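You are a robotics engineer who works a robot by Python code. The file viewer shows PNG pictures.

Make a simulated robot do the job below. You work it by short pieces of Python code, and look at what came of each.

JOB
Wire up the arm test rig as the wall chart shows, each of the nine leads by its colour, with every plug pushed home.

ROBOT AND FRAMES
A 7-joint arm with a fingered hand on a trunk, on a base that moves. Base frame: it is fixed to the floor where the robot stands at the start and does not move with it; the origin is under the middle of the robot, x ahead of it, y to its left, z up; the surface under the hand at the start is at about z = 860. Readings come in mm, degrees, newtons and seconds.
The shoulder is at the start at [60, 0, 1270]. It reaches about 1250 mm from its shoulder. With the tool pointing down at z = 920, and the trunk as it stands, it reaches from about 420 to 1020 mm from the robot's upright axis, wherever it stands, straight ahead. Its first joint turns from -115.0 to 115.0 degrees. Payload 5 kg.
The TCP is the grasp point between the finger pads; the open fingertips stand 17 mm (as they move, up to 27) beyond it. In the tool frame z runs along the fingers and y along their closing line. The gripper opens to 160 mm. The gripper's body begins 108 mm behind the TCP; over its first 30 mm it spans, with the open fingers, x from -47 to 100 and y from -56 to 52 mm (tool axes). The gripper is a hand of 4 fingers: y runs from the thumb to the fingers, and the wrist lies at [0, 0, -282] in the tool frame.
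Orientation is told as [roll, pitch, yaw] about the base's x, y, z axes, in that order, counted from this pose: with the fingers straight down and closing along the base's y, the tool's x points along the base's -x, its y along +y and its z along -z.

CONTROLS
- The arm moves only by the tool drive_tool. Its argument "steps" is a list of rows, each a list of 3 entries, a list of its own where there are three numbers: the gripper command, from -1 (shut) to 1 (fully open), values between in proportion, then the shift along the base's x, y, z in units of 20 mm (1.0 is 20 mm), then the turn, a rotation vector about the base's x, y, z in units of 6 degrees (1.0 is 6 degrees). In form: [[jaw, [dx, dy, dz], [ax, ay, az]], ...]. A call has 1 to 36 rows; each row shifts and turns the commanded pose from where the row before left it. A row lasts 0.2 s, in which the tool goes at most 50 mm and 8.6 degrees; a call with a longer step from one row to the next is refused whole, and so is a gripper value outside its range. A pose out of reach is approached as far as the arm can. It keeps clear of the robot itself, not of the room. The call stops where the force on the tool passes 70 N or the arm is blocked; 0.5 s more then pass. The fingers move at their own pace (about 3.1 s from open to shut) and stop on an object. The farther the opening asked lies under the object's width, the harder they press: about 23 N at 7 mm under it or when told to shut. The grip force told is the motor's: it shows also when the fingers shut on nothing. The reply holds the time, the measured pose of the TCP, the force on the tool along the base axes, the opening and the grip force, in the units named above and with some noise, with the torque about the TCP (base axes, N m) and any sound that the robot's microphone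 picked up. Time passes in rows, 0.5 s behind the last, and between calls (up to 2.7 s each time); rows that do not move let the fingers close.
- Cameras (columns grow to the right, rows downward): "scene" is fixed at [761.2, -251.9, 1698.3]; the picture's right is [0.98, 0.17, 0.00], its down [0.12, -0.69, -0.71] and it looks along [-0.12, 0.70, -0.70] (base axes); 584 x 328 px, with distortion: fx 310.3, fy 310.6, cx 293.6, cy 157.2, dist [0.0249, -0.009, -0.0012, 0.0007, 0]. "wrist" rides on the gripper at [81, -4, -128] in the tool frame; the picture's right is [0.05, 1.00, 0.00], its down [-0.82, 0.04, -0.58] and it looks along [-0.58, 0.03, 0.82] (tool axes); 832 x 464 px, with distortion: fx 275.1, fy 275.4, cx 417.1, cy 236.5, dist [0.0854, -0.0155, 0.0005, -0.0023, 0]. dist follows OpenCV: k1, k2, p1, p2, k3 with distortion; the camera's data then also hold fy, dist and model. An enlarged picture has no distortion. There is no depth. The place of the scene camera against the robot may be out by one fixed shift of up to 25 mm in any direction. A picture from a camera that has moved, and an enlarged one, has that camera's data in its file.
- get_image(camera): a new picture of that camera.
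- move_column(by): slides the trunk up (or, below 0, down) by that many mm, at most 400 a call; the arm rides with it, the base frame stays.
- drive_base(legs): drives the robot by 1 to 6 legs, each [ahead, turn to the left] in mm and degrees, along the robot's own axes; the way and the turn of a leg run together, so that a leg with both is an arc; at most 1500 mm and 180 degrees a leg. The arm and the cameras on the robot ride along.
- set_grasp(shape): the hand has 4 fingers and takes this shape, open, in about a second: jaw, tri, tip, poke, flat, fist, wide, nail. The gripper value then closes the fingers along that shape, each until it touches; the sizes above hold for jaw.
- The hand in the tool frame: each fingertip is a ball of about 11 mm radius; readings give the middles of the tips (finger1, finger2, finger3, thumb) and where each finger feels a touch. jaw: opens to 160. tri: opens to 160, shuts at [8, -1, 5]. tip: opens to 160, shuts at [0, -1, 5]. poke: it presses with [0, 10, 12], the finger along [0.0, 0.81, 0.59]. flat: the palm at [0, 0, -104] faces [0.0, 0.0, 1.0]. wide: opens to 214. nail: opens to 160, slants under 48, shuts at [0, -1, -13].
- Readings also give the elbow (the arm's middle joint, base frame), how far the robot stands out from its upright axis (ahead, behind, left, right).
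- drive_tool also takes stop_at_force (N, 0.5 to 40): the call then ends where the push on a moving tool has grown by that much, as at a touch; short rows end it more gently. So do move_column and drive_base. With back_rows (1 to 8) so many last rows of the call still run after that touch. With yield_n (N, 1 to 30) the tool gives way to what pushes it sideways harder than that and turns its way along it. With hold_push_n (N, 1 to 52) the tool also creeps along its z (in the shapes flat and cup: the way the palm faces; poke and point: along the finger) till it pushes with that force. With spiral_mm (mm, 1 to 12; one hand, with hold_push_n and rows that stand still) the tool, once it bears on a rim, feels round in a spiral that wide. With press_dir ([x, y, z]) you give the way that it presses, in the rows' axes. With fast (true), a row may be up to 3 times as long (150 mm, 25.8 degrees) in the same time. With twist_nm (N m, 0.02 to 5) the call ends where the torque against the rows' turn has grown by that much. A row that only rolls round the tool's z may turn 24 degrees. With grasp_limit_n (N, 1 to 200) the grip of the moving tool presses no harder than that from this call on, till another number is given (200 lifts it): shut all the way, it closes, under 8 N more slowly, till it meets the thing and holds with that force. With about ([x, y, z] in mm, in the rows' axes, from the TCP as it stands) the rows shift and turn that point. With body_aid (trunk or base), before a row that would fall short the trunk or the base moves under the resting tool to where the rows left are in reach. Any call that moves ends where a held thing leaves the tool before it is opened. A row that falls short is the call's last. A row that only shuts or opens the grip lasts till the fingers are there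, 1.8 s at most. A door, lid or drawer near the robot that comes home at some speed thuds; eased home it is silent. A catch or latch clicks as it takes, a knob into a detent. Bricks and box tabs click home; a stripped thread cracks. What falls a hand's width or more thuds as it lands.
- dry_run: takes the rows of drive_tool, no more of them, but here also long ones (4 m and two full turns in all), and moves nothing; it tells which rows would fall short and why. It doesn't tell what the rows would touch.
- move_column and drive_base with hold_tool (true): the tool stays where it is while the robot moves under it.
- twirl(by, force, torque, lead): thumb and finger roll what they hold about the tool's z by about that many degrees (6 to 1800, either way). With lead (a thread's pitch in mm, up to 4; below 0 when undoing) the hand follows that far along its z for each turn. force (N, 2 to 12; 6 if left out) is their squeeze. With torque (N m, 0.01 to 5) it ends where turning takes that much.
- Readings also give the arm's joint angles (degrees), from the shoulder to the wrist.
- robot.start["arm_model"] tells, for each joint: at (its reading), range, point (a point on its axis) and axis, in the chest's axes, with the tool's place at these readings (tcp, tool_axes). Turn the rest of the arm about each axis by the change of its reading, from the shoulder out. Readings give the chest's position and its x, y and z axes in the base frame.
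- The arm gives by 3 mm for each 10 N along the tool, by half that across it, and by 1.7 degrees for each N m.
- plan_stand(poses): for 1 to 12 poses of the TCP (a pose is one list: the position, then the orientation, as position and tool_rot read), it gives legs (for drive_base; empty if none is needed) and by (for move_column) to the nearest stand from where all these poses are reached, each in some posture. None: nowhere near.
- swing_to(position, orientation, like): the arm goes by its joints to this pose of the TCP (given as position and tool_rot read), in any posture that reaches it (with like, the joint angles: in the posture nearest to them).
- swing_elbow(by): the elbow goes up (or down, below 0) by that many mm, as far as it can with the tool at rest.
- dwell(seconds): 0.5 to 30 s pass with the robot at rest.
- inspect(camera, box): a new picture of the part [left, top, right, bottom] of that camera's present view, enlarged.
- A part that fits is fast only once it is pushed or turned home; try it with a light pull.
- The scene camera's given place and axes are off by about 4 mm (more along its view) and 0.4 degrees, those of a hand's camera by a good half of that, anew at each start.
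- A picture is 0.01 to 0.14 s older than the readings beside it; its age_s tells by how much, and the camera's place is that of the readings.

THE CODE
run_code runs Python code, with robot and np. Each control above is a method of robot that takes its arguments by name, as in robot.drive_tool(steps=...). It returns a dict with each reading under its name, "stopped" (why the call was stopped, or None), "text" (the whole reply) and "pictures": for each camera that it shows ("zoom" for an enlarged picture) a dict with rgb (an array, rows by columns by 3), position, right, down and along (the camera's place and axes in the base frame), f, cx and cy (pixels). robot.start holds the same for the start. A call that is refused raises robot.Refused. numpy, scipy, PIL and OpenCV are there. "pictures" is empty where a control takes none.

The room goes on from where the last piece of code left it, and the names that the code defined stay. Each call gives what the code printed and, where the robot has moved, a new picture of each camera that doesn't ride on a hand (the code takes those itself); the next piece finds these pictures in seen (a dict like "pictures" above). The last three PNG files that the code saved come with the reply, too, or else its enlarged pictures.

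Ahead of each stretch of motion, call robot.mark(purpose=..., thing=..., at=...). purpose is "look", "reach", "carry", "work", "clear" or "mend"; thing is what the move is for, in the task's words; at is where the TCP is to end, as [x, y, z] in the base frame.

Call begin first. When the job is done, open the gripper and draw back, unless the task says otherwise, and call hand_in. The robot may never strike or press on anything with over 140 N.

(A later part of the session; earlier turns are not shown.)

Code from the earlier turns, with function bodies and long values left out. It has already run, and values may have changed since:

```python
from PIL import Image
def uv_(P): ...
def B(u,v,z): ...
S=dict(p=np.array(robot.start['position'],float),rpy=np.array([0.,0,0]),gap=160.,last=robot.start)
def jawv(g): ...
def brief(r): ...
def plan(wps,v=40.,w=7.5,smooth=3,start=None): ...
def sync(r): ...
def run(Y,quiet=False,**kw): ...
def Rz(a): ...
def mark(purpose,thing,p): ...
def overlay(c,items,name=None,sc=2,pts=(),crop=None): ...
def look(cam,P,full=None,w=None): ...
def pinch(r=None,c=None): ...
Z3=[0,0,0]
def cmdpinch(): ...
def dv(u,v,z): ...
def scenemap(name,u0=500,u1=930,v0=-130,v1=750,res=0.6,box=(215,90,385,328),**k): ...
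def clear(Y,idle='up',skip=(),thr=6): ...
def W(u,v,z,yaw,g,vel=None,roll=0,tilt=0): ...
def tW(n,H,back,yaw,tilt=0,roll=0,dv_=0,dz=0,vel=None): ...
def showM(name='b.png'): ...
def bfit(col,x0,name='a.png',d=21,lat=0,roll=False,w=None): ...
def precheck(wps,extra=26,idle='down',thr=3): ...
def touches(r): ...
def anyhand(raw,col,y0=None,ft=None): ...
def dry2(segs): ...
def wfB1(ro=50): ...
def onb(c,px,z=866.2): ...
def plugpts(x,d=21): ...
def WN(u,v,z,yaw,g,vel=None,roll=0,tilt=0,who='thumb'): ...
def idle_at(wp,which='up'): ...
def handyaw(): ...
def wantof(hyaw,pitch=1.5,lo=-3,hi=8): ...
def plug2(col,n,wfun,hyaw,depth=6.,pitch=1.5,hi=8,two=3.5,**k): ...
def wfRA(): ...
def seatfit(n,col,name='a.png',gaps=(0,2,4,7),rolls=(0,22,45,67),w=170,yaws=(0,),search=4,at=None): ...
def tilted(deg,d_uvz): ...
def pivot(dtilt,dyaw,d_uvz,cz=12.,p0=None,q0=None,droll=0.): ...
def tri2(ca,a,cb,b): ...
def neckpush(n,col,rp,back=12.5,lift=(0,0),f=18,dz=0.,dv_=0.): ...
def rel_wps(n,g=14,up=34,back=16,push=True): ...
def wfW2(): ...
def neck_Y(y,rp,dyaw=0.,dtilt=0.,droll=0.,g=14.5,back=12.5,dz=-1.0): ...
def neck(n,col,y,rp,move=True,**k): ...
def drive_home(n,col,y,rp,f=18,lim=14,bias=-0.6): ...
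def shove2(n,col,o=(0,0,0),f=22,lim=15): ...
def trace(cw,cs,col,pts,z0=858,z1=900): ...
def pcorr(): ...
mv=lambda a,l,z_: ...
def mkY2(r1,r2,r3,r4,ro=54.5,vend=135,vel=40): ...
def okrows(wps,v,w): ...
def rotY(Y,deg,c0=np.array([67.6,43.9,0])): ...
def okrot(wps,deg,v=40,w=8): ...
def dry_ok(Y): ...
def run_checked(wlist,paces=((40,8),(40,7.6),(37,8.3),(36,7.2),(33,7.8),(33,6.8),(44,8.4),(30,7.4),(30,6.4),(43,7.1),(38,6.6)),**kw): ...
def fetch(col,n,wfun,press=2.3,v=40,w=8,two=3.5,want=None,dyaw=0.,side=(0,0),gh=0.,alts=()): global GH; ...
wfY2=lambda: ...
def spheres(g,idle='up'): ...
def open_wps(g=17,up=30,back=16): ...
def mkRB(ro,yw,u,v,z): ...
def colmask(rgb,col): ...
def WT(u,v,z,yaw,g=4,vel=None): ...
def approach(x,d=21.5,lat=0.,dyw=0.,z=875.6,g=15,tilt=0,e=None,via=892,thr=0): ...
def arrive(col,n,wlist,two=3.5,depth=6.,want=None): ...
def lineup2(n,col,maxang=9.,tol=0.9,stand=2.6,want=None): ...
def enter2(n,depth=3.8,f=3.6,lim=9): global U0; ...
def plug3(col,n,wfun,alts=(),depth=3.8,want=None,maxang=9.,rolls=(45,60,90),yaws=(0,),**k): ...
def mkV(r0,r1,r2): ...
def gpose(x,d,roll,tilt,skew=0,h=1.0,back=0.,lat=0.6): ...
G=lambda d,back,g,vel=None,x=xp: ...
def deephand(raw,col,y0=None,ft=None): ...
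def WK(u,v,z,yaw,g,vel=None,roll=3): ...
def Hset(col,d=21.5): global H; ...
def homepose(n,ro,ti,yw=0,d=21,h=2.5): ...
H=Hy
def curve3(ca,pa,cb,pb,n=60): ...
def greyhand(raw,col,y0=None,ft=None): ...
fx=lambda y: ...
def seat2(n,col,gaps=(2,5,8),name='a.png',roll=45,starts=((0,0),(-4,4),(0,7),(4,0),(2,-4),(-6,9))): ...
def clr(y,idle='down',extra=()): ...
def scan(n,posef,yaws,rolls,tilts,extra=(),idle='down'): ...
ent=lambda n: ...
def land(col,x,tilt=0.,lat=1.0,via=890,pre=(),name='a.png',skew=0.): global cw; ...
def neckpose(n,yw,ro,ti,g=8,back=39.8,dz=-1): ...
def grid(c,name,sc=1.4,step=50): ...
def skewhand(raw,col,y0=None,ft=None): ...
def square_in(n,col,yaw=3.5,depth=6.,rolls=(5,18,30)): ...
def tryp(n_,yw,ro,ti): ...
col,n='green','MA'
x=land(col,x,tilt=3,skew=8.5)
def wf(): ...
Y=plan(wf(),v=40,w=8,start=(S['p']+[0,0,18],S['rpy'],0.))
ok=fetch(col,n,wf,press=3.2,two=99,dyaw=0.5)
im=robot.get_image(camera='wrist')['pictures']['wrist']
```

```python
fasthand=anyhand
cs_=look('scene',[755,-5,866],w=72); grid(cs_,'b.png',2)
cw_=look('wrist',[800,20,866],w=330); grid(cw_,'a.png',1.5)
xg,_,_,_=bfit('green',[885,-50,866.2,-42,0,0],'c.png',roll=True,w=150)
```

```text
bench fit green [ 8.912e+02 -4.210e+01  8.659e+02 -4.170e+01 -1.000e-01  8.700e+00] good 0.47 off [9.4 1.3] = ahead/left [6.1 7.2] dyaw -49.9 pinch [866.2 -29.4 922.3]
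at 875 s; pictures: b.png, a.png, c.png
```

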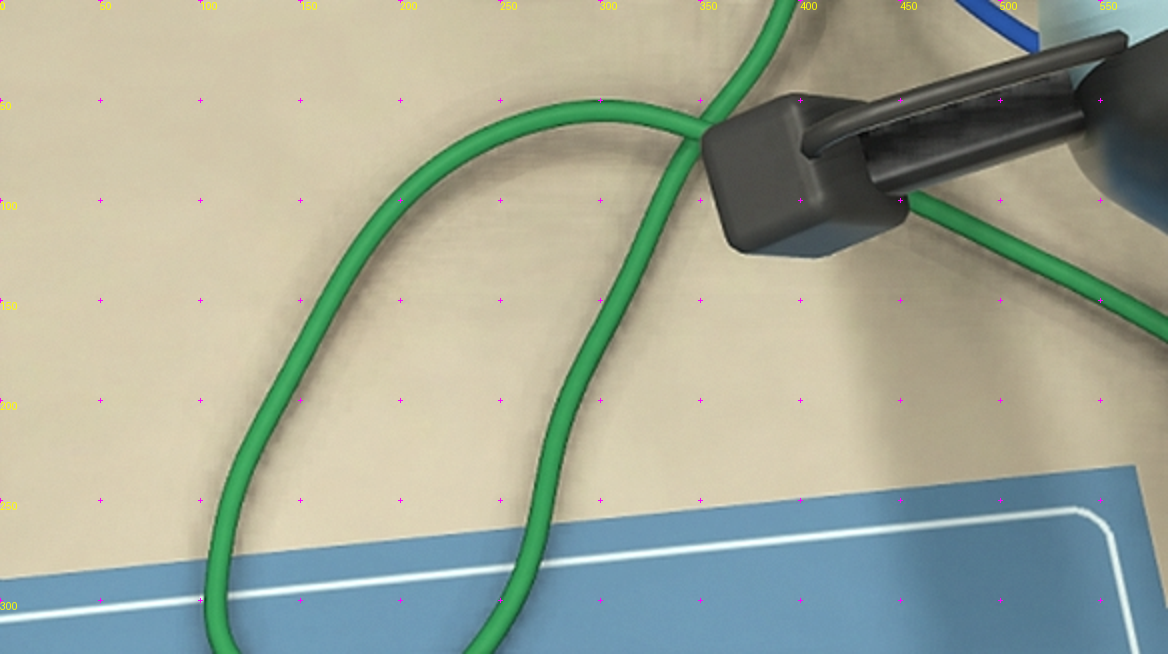

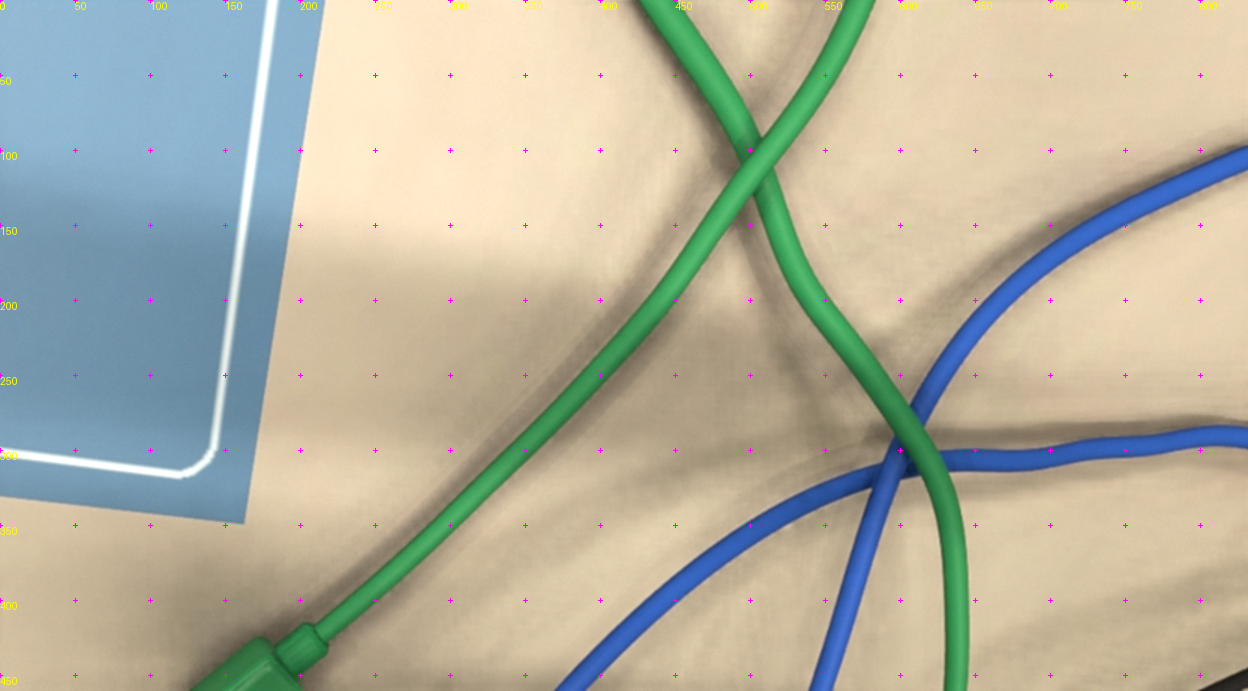

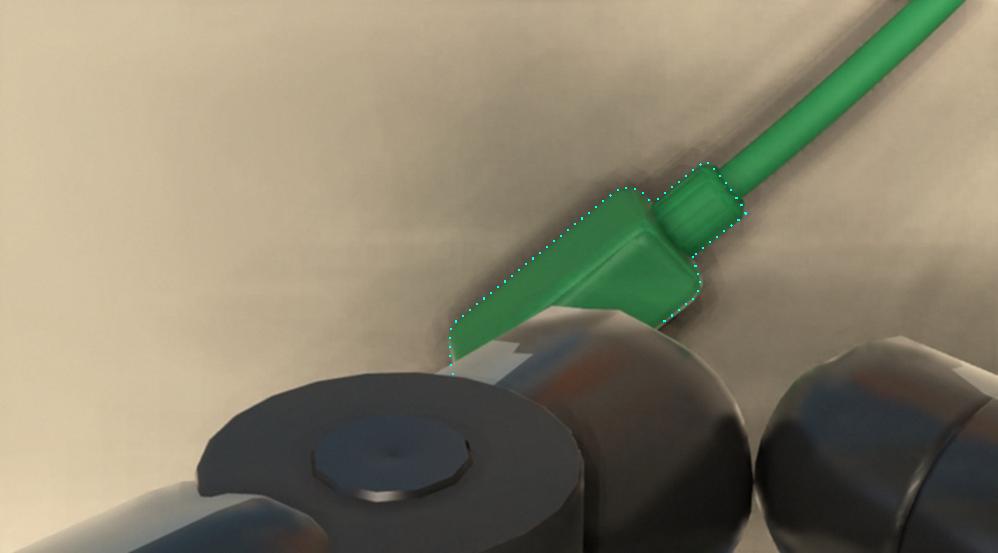

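```python
_=curve3(cw_,[(573,3),(560,30),(545,55),(505,110),(450,187),(400,242),(350,296),(300,345),(240,402)],cs_,[(170,145),(200,101),(225,80),(250,66),(275,58),(300,55),(325,57),(350,64),(455,101),(520,133),(583,164)])
print('A strand'); _=curve3(cw_,[(440,3),(470,45),(495,88),(520,160),(545,205)],cs_,[(283,205),(305,160),(325,115),(343,78),(365,48),(380,25),(393,2)])
for p_ in [(350,64),(300,55),(250,66),(200,101),(170,145),(140,200),(115,255),(108,305)]: print(p_,onb(cs_,p_,866).round(1))
```

```text
(573, 3) (array([764.5,  29.6, 881.1]), np.float64(0.06))
(560, 30) (array([769.9,  22. , 891.6]), np.float64(0.01))
(545, 55) (array([779.4, -24.6, 959.8]), np.float64(0.22))
(505, 110) (array([784.5, -26.8, 959.9]), np.float64(0.5))
(450, 187) (array([792.4, -28.8, 958. ]), np.float64(1.16))
(400, 242) None
(350, 296) (array([805.9, -35.4, 955.4]), np.float64(0.96))
(300, 345) (array([811.4, -41.5, 958.8]), np.float64(0.85))
(240, 402) (array([819.4, -47.1, 958.4]), np.float64(0.85))
A strand
(440, 3) (array([768.3,  13.6, 858.3]), np.float64(1.01))
(470, 45) (array([773.4,  23.6, 858.5]), np.float64(0.62))
(495, 88) (array([779.5,  33.2, 858.8]), np.float64(0.08))
(520, 160) (array([791.6,  47.5, 858.1]), np.float64(2.24))
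(545, 205) (array([799.4,  57.6, 861.1]), np.float64(0.11))
(350, 64) [780.9  33.1 866. ]
(300, 55) [763.2  38.5 866. ]
(250, 66) [744.6  35.8 866. ]
(200, 101) [725.2  23.7 866. ]
(170, 145) [712.9   7.6 866. ]
(140, 200) [700.7 -12.1 866. ]
(115, 255) [690.5 -31.4 866. ]
(108, 305) [686.9 -48.9 866. ]
at 875 s; pictures: none, as the robot has not moved
```

```python
sync(S['last']); S['gap']=0.
wps=[W(835,-15,940,10,10,25,roll=12,tilt=2),W(770,25,940,18,16,roll=9),W(741,35,925,22,18,20,roll=8)]
Y=plan(wps,v=34,w=8); clear(Y[1:],'both',thr=8); print(len(Y),dry_ok(Y))
mark('mend','green lead, to draw its fallen plug out',wps[-1][0]); r=run(Y)
cw_=look('wrist',[745,35,868],w=260); cs_=look('scene',[740,25,868],w=45)
grid(cw_,'a.png',1.5); grid(cs_,'b.png',2)
```

```text
clear: {} of 8
9 True
stopped: None | uvz [741.5  32.4 929.2] | time=878.0 position=[706.7, 226.9, 929.2] tool_rot=[8.0, -0.3, 37.4] contact_force=[-0.8, -0.5, -0.2] wrist_torque=[-0.01, 0.03, 0.02] finger_gap=16.8 grip_force=0.0 fingertips=[[29.9, 123.5, -13.1], [0.8, 19.1, 5.6], [-29.7, 125.3, -15.5], [0.1, -20.8, 4.3]] joint angles=[17.7, 25.5, -15.7, 106.2, 17.2, 54.1, -129.8]
   > joints allow a turn about the tool's z of: [340.0, -40.0]
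   err [ 0.8 -1.8 -0.7] rows 8
at 878 s; pictures: scene, a.png, b.png
```

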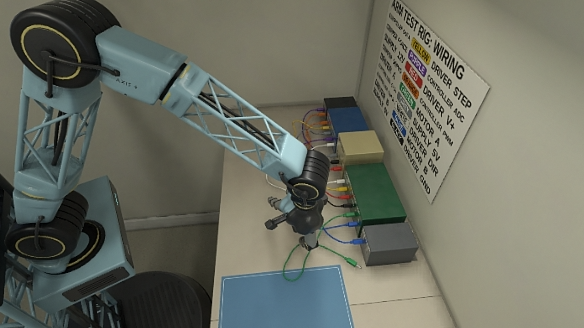

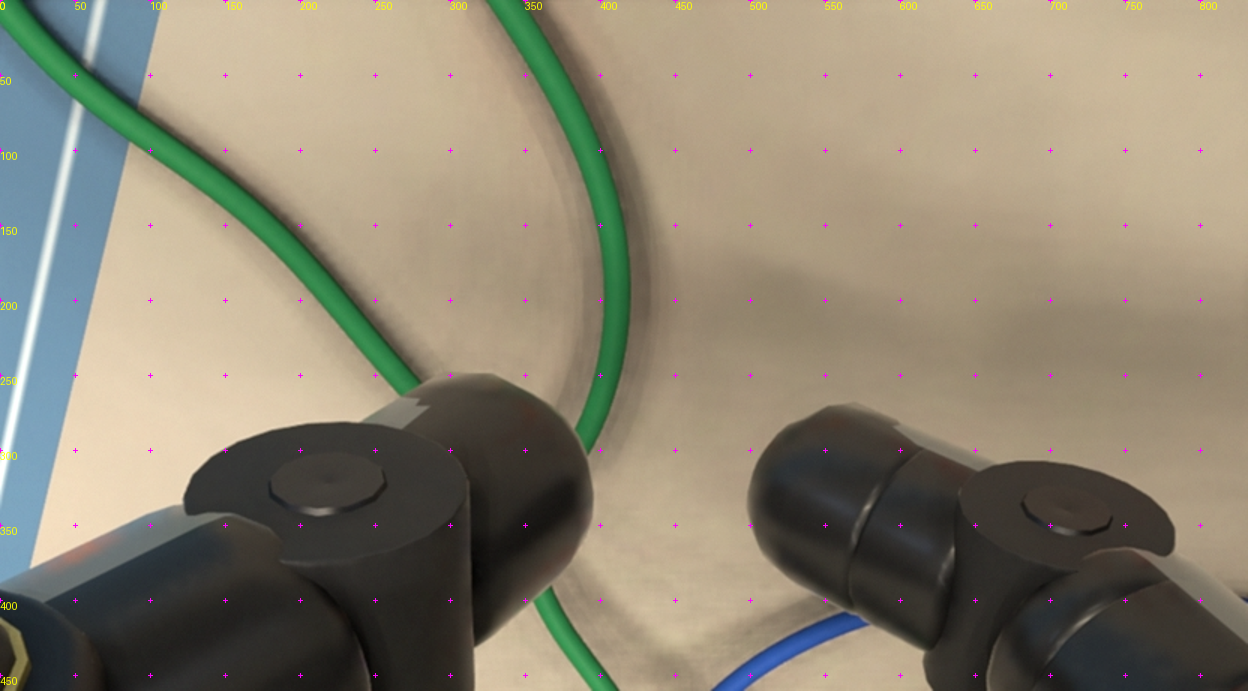

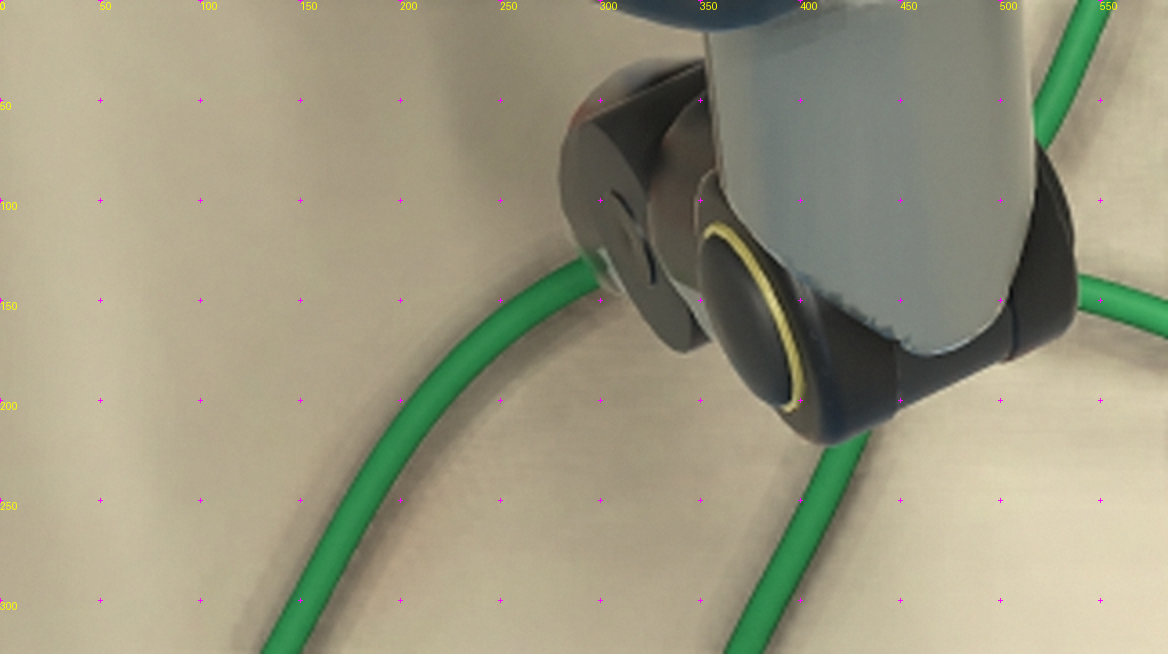

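```python
cs0=None
_=curve3(cw_,[(341,3),(368,50),(393,100),(407,150),(411,200),(404,250),(393,290)],cs_,[(140,325),(165,278),(190,232),(215,195),(250,163),(295,137),(350,122),(420,119),(480,126),(540,143)])
print('check, flat strand'); _=curve3(cw_,[(180,150),(225,200),(265,248)],cs_,[(340,385),(370,325),(395,278),(410,248),(424,220),(460,160)])
```

```text
(341, 3) (array([708.6,   3.6, 863.6]), np.float64(0.03))
(368, 50) (array([714.1,  11.3, 866.1]), np.float64(0.03))
(393, 100) (array([720.6,  19.3, 868.2]), np.float64(0.13))
(407, 150) (array([728.6,  25.8, 869.4]), np.float64(0.04))
(411, 200) (array([738.2,  30.9, 870. ]), np.float64(0.05))
(404, 250) (array([749.7,  34.4, 869.5]), np.float64(0.11))
(393, 290) (array([762.3,  37.7, 864.3]), np.float64(0.04))
check, flat strand
(180, 150) (array([749.2, -16.4, 861.7]), np.float64(0.07))
(225, 200) (array([756.7,  -4.5, 860.9]), np.float64(0.02))
(265, 248) (array([764.2,   7.1, 861.6]), np.float64(0.02))
at 878 s; pictures: none, as the robot has not moved
```

```python
e_=pinch(c=cw_)-cmdpinch(); print(e_.round(1)); tg=np.array([738.2,31.2])+Rz(22)[:2,:2]@[0,1.0]-e_[:2]*0.6
wps=[W(tg[0],tg[1],895,22,14,18,roll=2),W(tg[0],tg[1],880,22,12,7,roll=1),W(tg[0],tg[1],876.5,22,12,3,roll=1)]
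mark('mend','green lead, pinch its cord',wps[-1][0]); r=run(plan(wps,smooth=1),quiet=True,grasp_limit_n=14)
c=look('wrist',pinch(),w=200); P=pinch(c=c); print(r['stopped'],P.round(1),touches(r))
d=np.r_[np.array([738.2,31.2])+Rz(22)[:2,:2]@[0,1.0]-P[:2],0]
r=run(plan([(S['p']+B(*(d*0.8+[0,0,871.5-P[2]])),S['rpy'],12,2.5)],smooth=1),stop_at_force=2.5,quiet=True); print(r['stopped'],touches(r),pinch().round(1))
r=robot.drive_tool(steps=[[jawv(8),dv(0,0,-1.5),Z3],[-1,dv(0,0,-0.8),Z3],[-1,Z3,Z3],[-1,Z3,Z3],[-1,dv(0,0,5),Z3],[-1,dv(0,0,9),Z3]],grasp_limit_n=14); S['last']=r; sync(r); S['gap']=0.; brief(r)
c=look('wrist',pinch(),w=200); overlay(c,[],'a.png',1.2,pts=[pinch(c=c)])
```

```text
[-0.1 -2.7 -1.6]
None [739.2  30.7 873.4] [None, None, None, [3.4, -20.4, 19.8]]
stopped in row 1: the force on the tool changed by as much as was asked; the commanded pose now lies on the row's line, as far along as the tool got [None, None, None, [3.8, -21.8, 19.1]] [738.7  32.6 874.8]
stopped: None | uvz [738.9  32.8 889.6] | time=882.2 position=[704.1, 226.6, 889.6] tool_rot=[1.0, -0.1, 37.3] contact_force=[-1.0, 0.8, 0.0] wrist_torque=[0.0, 0.03, 0.05] finger_gap=5.7 grip_force=14.5 fingertips=[[30.5, 100.1, 1.5], [0.1, 6.6, 3.7], [-30.4, 97.8, 3.1], [-0.1, -12.0, 1.9]] joint angles=[13.7, 26.8, -17.0, 110.1, 12.2, 45.0, -124.5]
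   > joints allow a turn about the tool's z of: [340.0, -50.0]
at 882 s; pictures: scene, a.png
```

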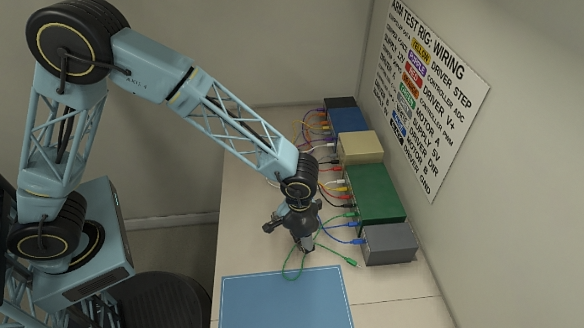

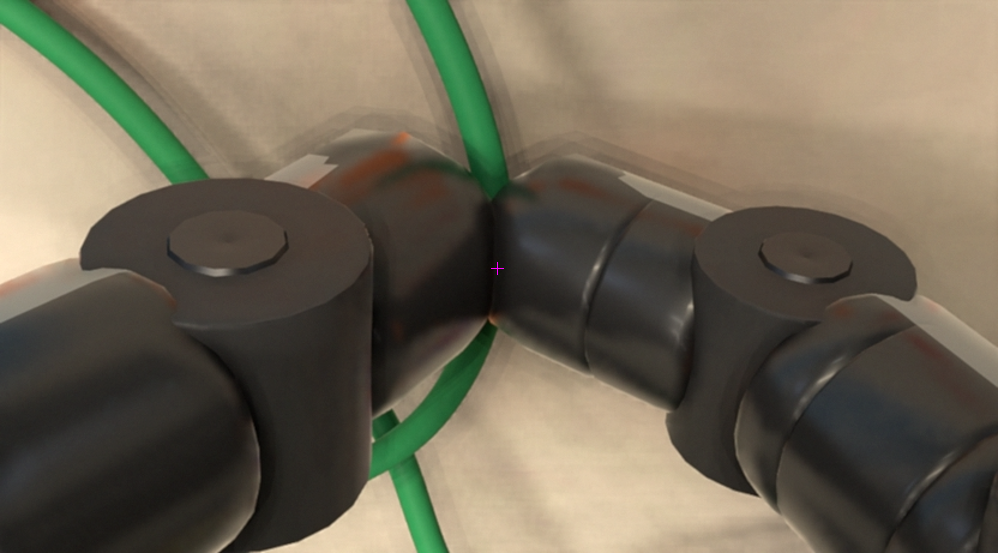

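```python
cw_=look('wrist',[735,30,876],w=260); cs_=look('scene',[735,25,876],w=45)
grid(cw_,'a.png',1.5); grid(cs_,'b.png',2)
```

```text
at 882 s; pictures: a.png, b.png
```

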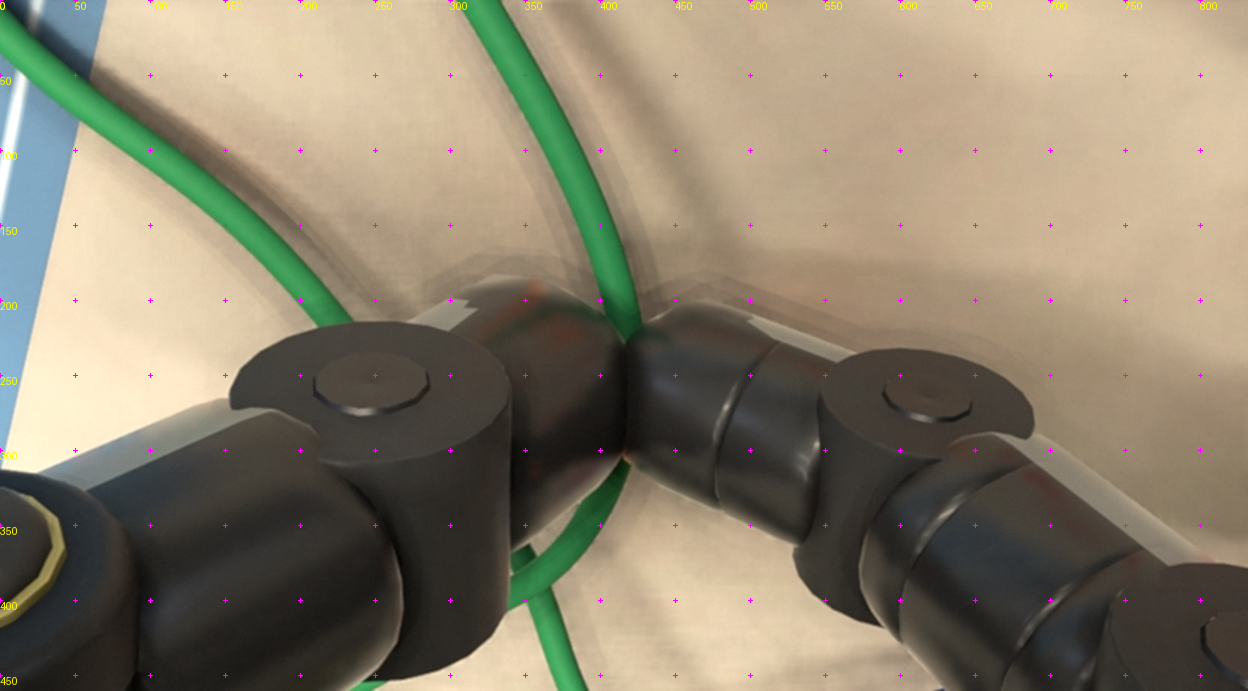

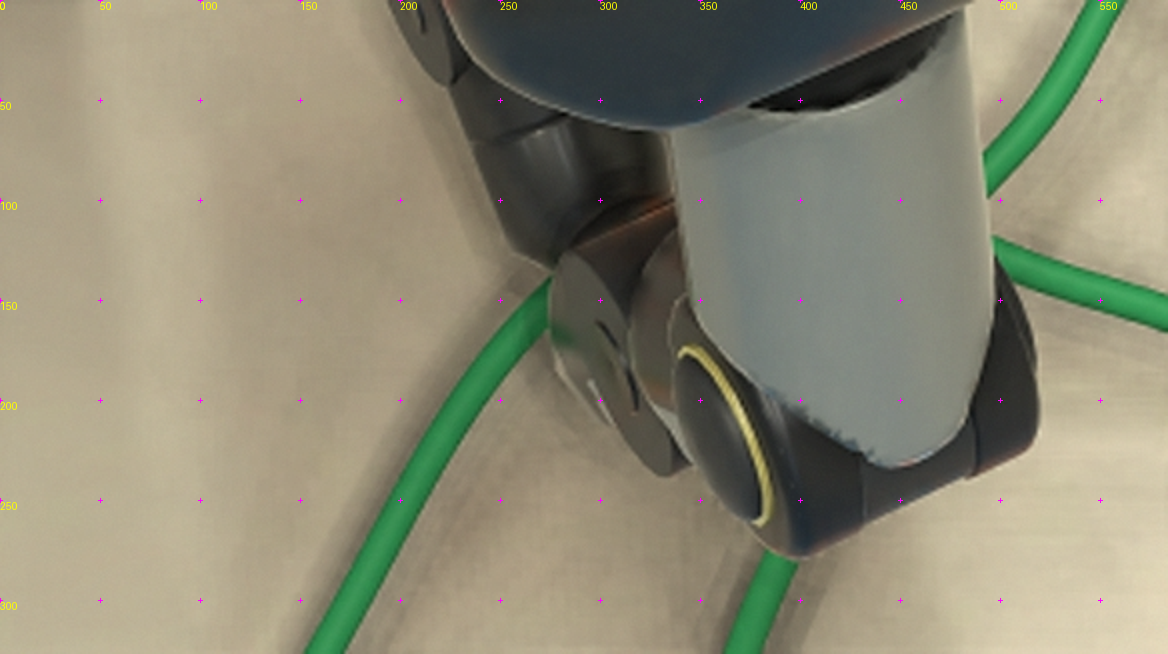

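```python
_=curve3(cw_,[(322,3),(348,50),(374,100),(396,150),(411,200)],cs_,[(162,325),(188,277),(213,228),(240,185),(275,146),(310,122)])
print(pinch(c=cw_).round(1))
```

```text
(322, 3) (array([707.5,   1.3, 872. ]), np.float64(0.03))
(348, 50) (array([711.7,   7.4, 874.4]), np.float64(0.04))
(374, 100) (array([716.4,  14. , 877. ]), np.float64(0.05))
(396, 150) (array([721.7,  20.2, 879.2]), np.float64(0.02))
(411, 200) (array([727.9,  25.7, 881.2]), np.float64(0.01))
[738.3  32.3 883.7]
at 882 s; pictures: none, as the robot has not moved
```

```python
wps=[W(748,28,935,20,0,roll=2),W(742,26,1003,16,0,roll=2),W(703,60,1026,15,0,roll=2),W(658,54,1004,16,0,20,roll=2),W(604,34,958,16,0,20,roll=2),W(574,22,922,16,0,18,roll=2),W(562,17,897,16,0,14,roll=2)]
Y=plan(wps,v=24,w=8); clear(Y[1:],'both',thr=12); print(len(Y),dry_ok(Y))
if dry_ok(Y):
    mark('mend','green plug, lay it on the free bench',wps[-1][0]); r=run(Y,grasp_limit_n=14)
    im=robot.get_image(camera='wrist')['pictures']['wrist']
    Image.fromarray(np.clip(np.asarray(im['rgb'])*1.2,0,255).astype(np.uint8)).resize((1248,696),Image.BICUBIC).save('w.png')
    T=scenemap('m.png',u0=500,u1=930,v0=-160,v1=400,res=0.5)
```

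```text
clear: {} of 21
22 True
stopped: None | uvz [560.3  16.7 905.5] | time=887.1 position=[536.0, 163.9, 905.5] tool_rot=[1.8, 0.0, 31.2] contact_force=[0.0, -0.2, 0.9] wrist_torque=[-0.03, 0.02, -0.01] finger_gap=5.6 grip_force=14.2 fingertips=[[29.8, 93.9, 3.6], [0.1, 6.6, 3.7], [-29.6, 94.1, 4.4], [-0.1, -12.0, 1.9]] joint angles=[13.2, 9.6, -18.8, 133.9, 7.9, 37.9, -118.9]
   > joints allow a turn about the tool's z of: [230.0, -50.0]
   err [-1.7 -0.6  3.6] rows 21
at 887 s; pictures: scene, w.png, m.png
```

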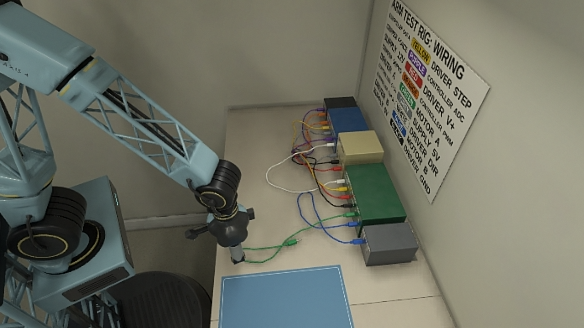

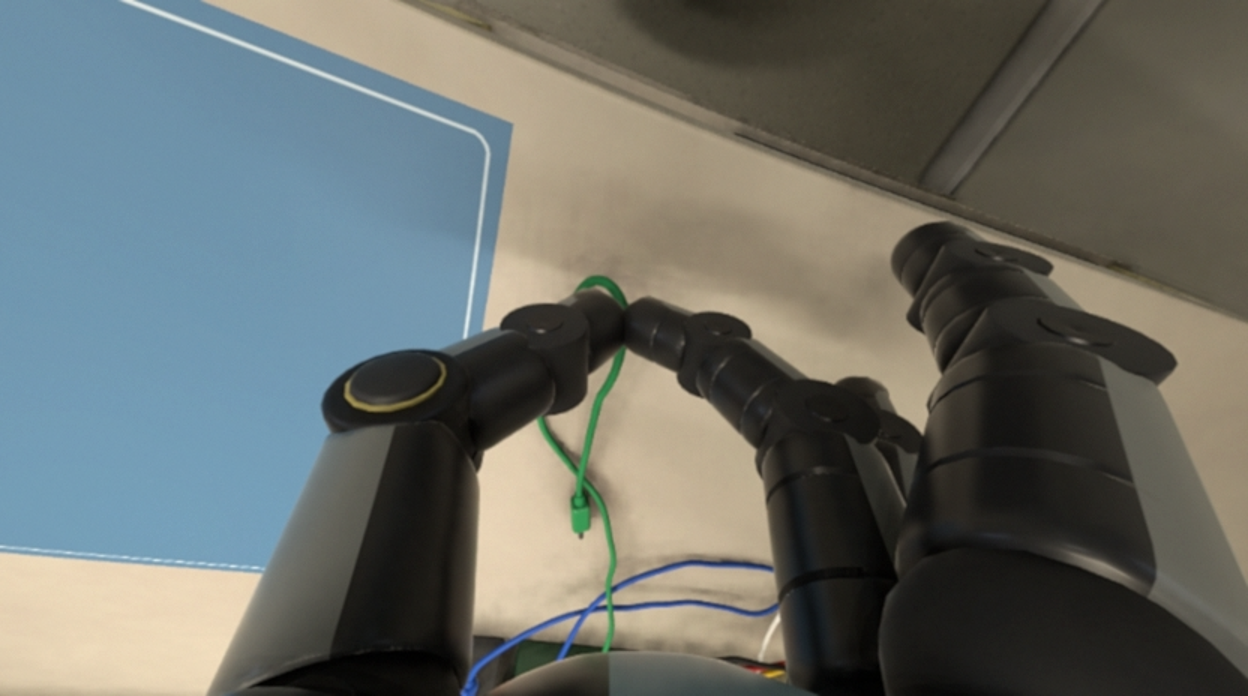

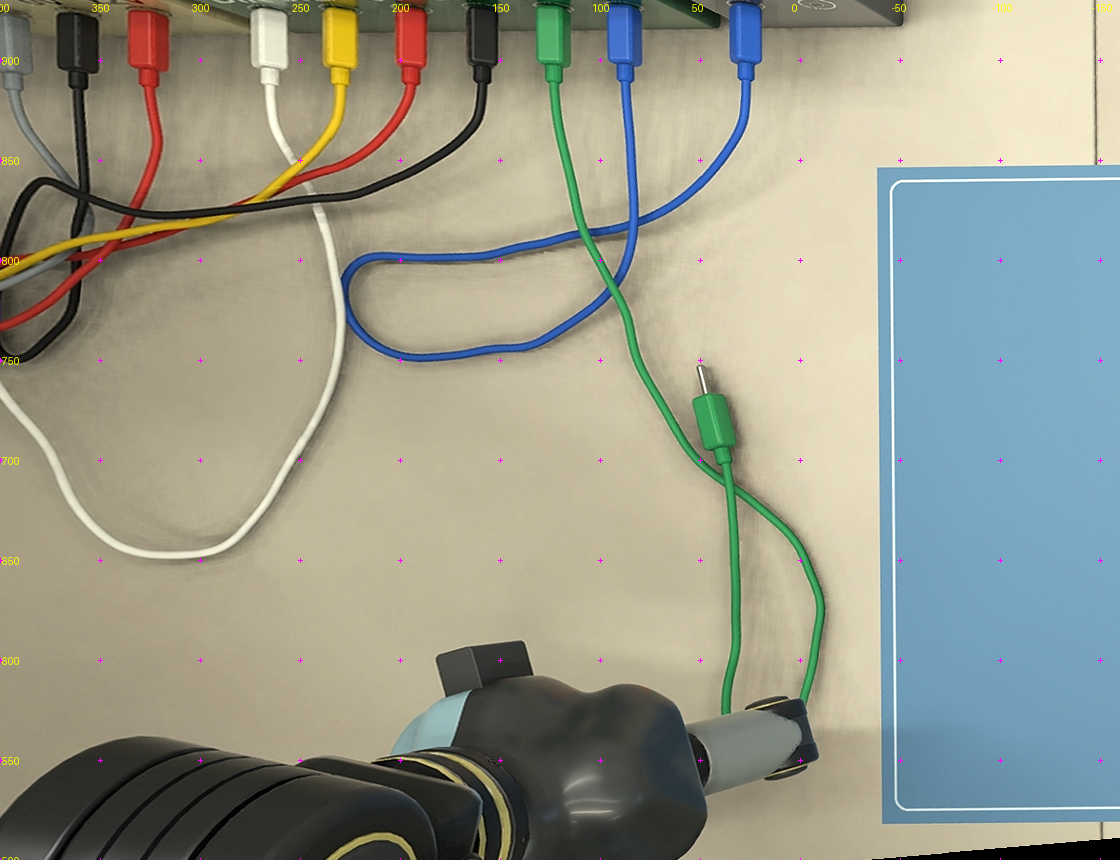

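```python
wps=[W(590,22,950,15,0,roll=2),W(640,22,1005,10,0,roll=2),W(695,5,1046,0,0,roll=2),W(760,-95,1052,-26,0,roll=2),W(770,-110,1038,-30,0,12,roll=2),W(757,-103,1024,-30,0,13,roll=2),W(718,-80,1003,-30,0,20,roll=2),W(676,-56,960,-30,0,20,roll=2),W(651,-41,922,-30,0,18,roll=2),W(641,-35,893,-30,0,14,roll=2)]
Y=plan(wps,v=28,w=8); clear(Y[1:],'both',thr=12); print(len(Y),dry_ok(Y))
if dry_ok(Y):
    mark('mend','green plug, lay it clear of its cord',wps[-1][0]); r=run(Y,grasp_limit_n=14)
    im=robot.get_image(camera='wrist')['pictures']['wrist']
    Image.fromarray(np.clip(np.asarray(im['rgb'])*1.2,0,255).astype(np.uint8)).resize((1248,696),Image.BICUBIC).save('w.png')
    T=scenemap('m.png',u0=500,u1=930,v0=-220,v1=340,res=0.5)
```

```text
clear: {} of 28
29 True
stopped: None | uvz [638.6 -34.7 898.2] | time=893.2 position=[625.1, 135.0, 898.2] tool_rot=[1.9, 0.0, -14.6] contact_force=[-0.1, 0.9, 0.5] wrist_torque=[0.0, 0.02, 0.01] finger_gap=5.6 grip_force=14.4 fingertips=[[29.8, 93.9, 3.6], [0.1, 6.6, 3.7], [-29.6, 94.1, 4.4], [-0.1, -12.0, 1.9]] joint angles=[12.1, 18.5, -27.0, 123.7, 15.7, 40.2, -85.0]
   > joints allow a turn about the tool's z of: [300.0, -80.0]
   err [-2.4 -0.2  0.3] rows 28
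at 893 s; pictures: scene, w.png, m.png
```

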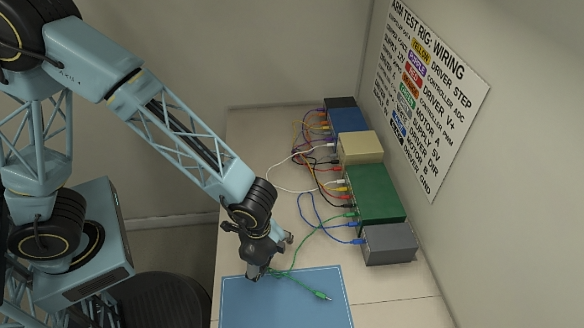

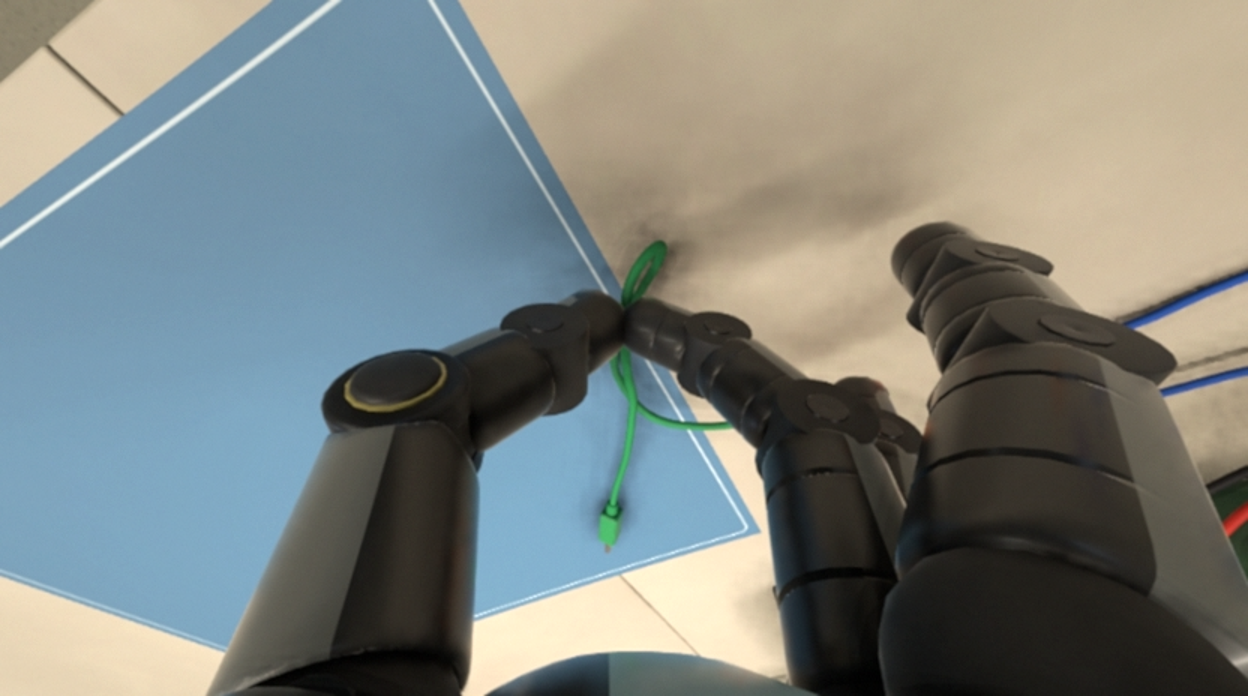

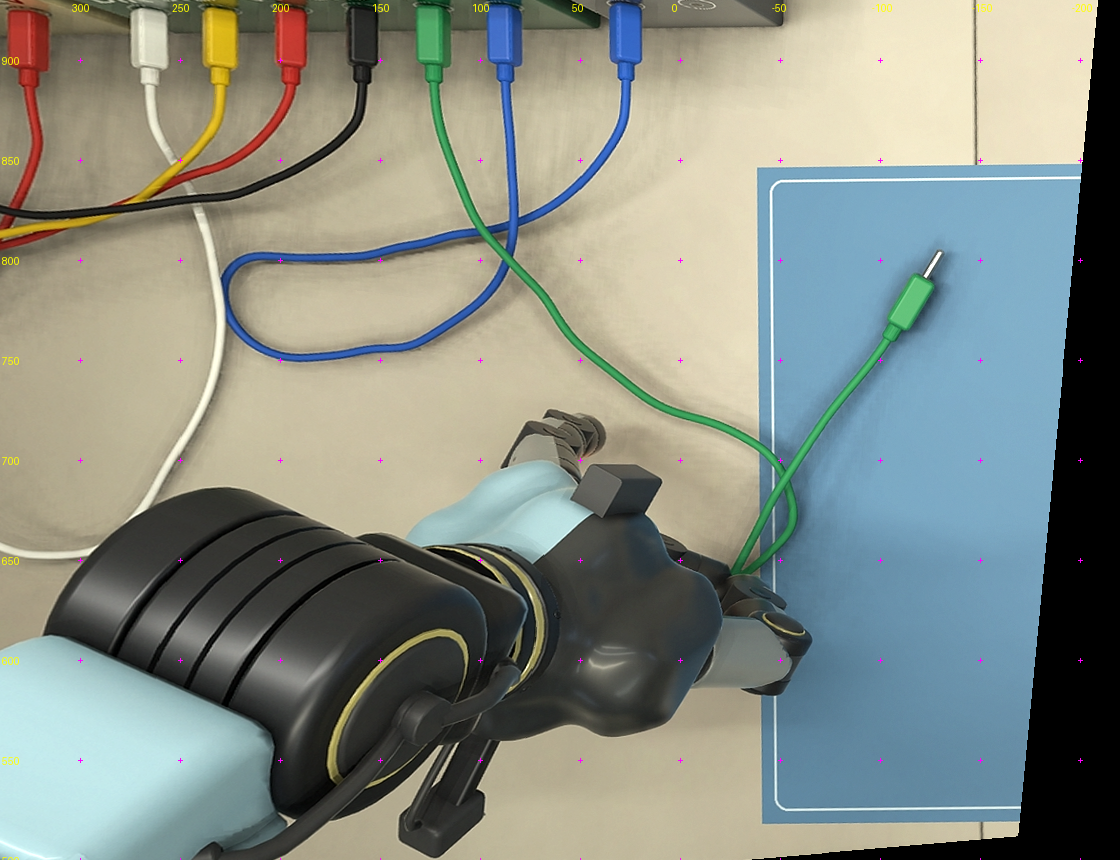

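```python
p0=S['p'].copy(); q0=S['rpy'].copy()
wps=[W(643,-36,912,-30,28,12,roll=2),W(690,-60,932,-28,20,28,tilt=2),W(770,-108,915,-24,15,24,tilt=3)]
mark('mend','green plug, let its cord go and pick it up again',wps[-1][0])
Y=np.vstack([np.r_[p0,q0,0],np.r_[p0,q0,28],plan(wps,v=30,w=8,start=(p0,q0,28))[1:]])
r=run(Y)
T=scenemap('m.png',u0=500,u1=930,v0=-220,v1=340,res=0.5)
S['p']=np.array(r['position'])+[0,0,0.8]
im=robot.get_image(camera='wrist')['pictures']['wrist']
Image.fromarray(np.clip(np.asarray(im['rgb'])*1.2,0,255).astype(np.uint8)).resize((1248,696),Image.BICUBIC).save('w.png')
x,off,dy,cw=bfit('green',[792,-119,866.2,-32,0,0],'a.png',d=21.5,roll=True,w=200)
```

```text
stopped: None | uvz [ 769.8 -107.4  921. ] | time=896.6 position=[770.9, 99.5, 921.0] tool_rot=[-0.1, -3.0, -8.6] contact_force=[0.1, 0.3, 0.4] wrist_torque=[0.02, 0.02, 0.0] finger_gap=14.5 grip_force=0.0 fingertips=[[30.6, 124.5, -14.2], [0.2, 18.2, 6.5], [-29.5, 122.3, -12.4], [-0.1, -19.4, 4.7]] joint angles=[19.1, 29.0, -25.6, 103.5, 15.9, 48.0, -93.1]
   > joints allow a turn about the tool's z of: [300.0, -50.0]
   err [-0.1  0.5  1.1] rows 11
bench fit green [ 815.8 -114.   866.2 -101.9    0.   -18.8] good 0.21 off [49.9 16.4] = ahead/left [-26.4  45.5] dyaw -78.1 pinch [ 770.3 -109.3  917.2]
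at 897 s; pictures: scene, m.png, w.png, a.png
```

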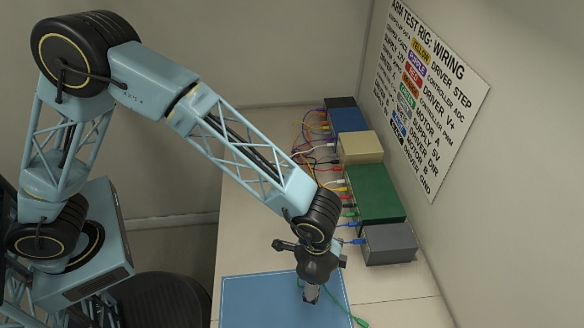

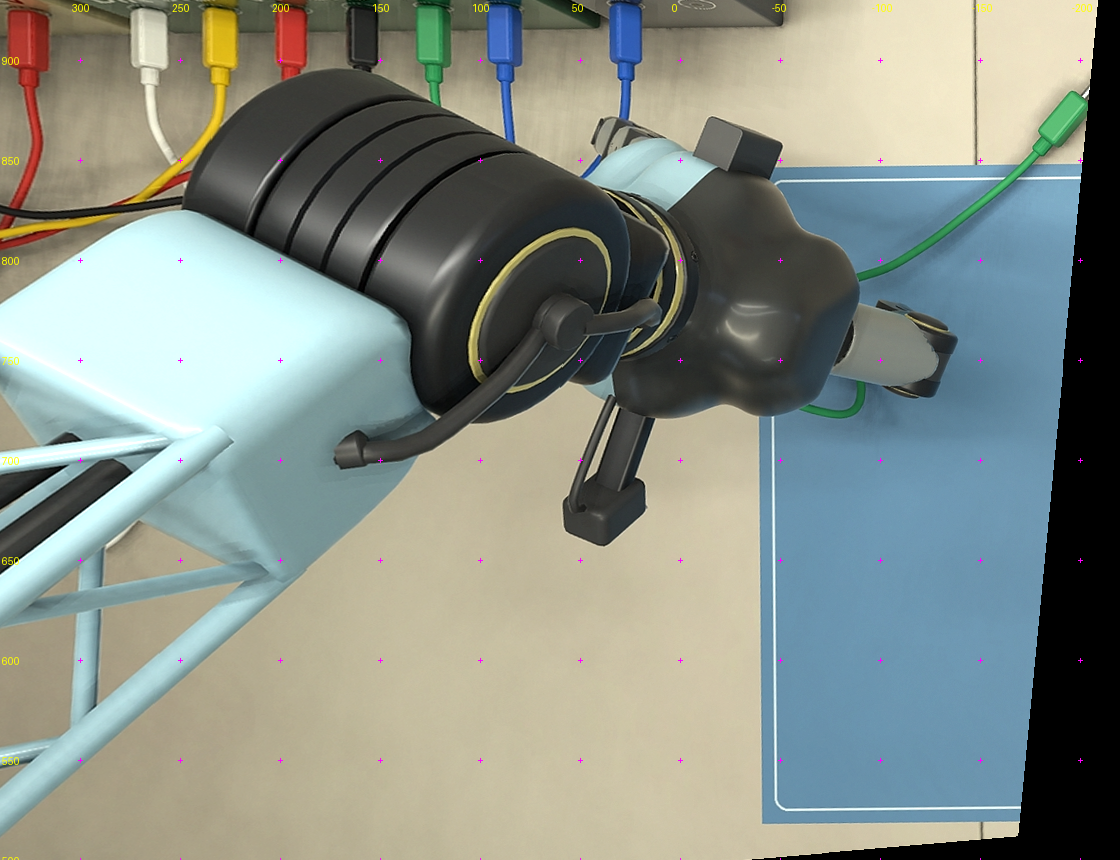

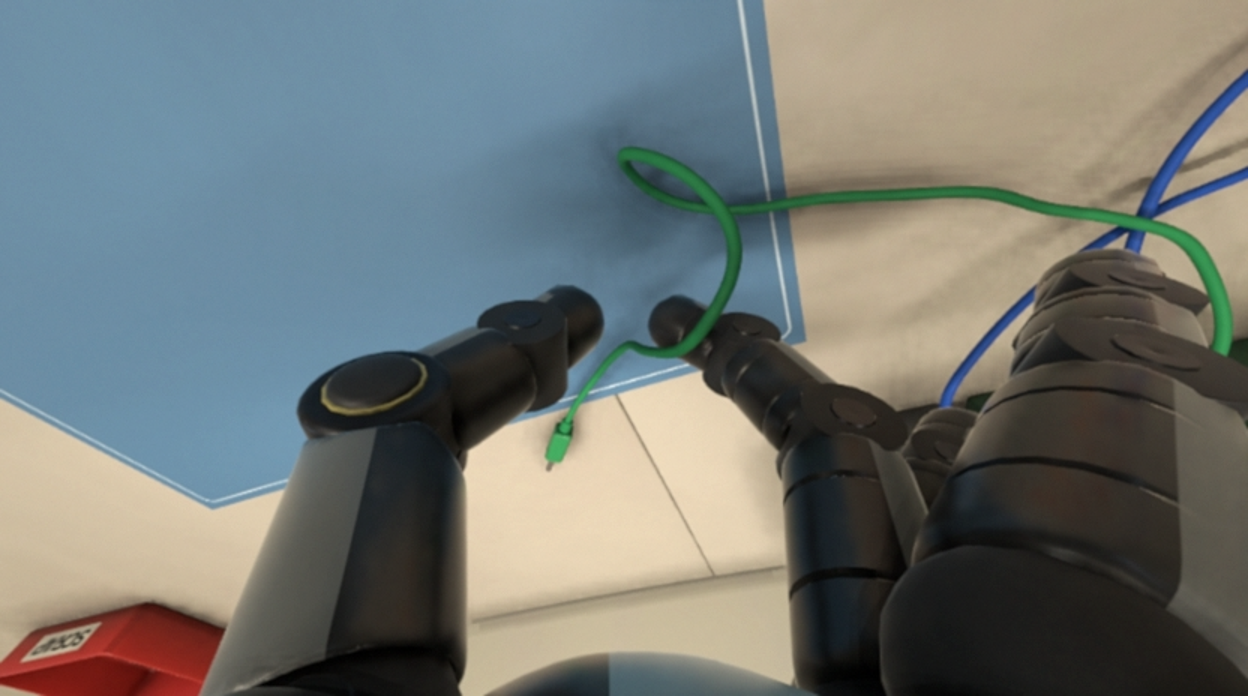

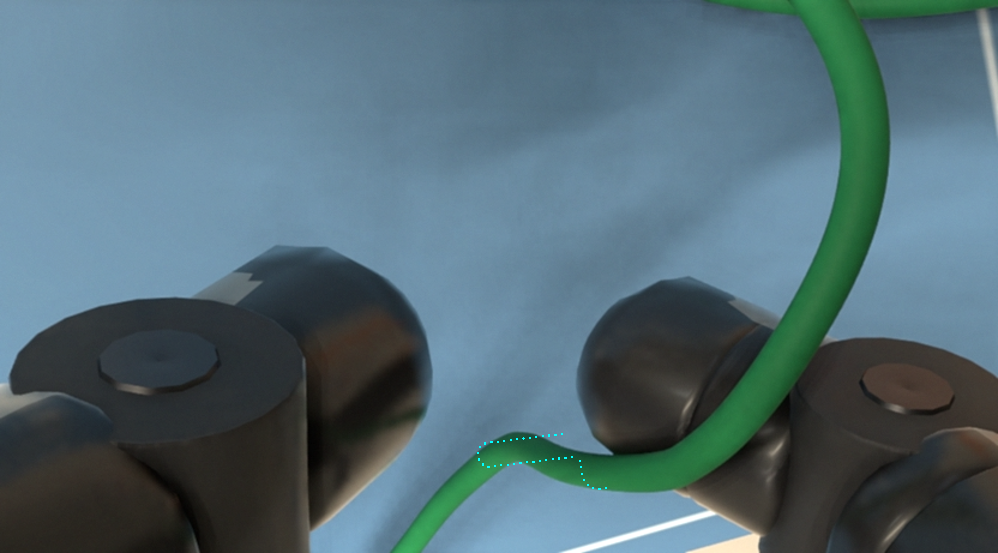

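```python
sync(S['last'])
wps=[W(776,-96,922,-24,40,14,roll=10,tilt=3),W(786,-78,940,-24,58,16,roll=22,tilt=3)]
Y=plan(wps,v=20,w=6); clear(Y[1:],'both',thr=12); print(len(Y),dry_ok(Y))
mark('mend','green lead, shed its cord from the finger',wps[-1][0]); r=run(Y)
im=robot.get_image(camera='wrist')['pictures']['wrist']
Image.fromarray(np.clip(np.asarray(im['rgb'])*1.2,0,255).astype(np.uint8)).resize((1248,696),Image.BICUBIC).save('w.png')
T=scenemap('m.png',u0=560,u1=960,v0=-260,v1=240,res=0.5,box=(260,190,420,328))
```

```text
clear: {} of 7
8 True
stopped: None | uvz [783.  -81.2 943.3] | time=899.0 position=[776.7, 128.3, 943.3] tool_rot=[22.2, -2.9, -9.5] contact_force=[-0.5, 0.0, -0.4] wrist_torque=[-0.01, 0.01, 0.0] finger_gap=56.7 grip_force=0.0 fingertips=[[30.6, 124.5, -14.2], [0.4, 39.4, 5.8], [-30.4, 116.5, -8.1], [0.0, -41.0, 3.4]] joint angles=[25.2, 28.1, -26.1, 104.8, 43.3, 54.5, -116.2]
   > joints allow a turn about the tool's z of: [300.0, -10.0]
   err [-1.5 -2.1 -1.2] rows 7
at 899 s; pictures: scene, w.png, m.png
```

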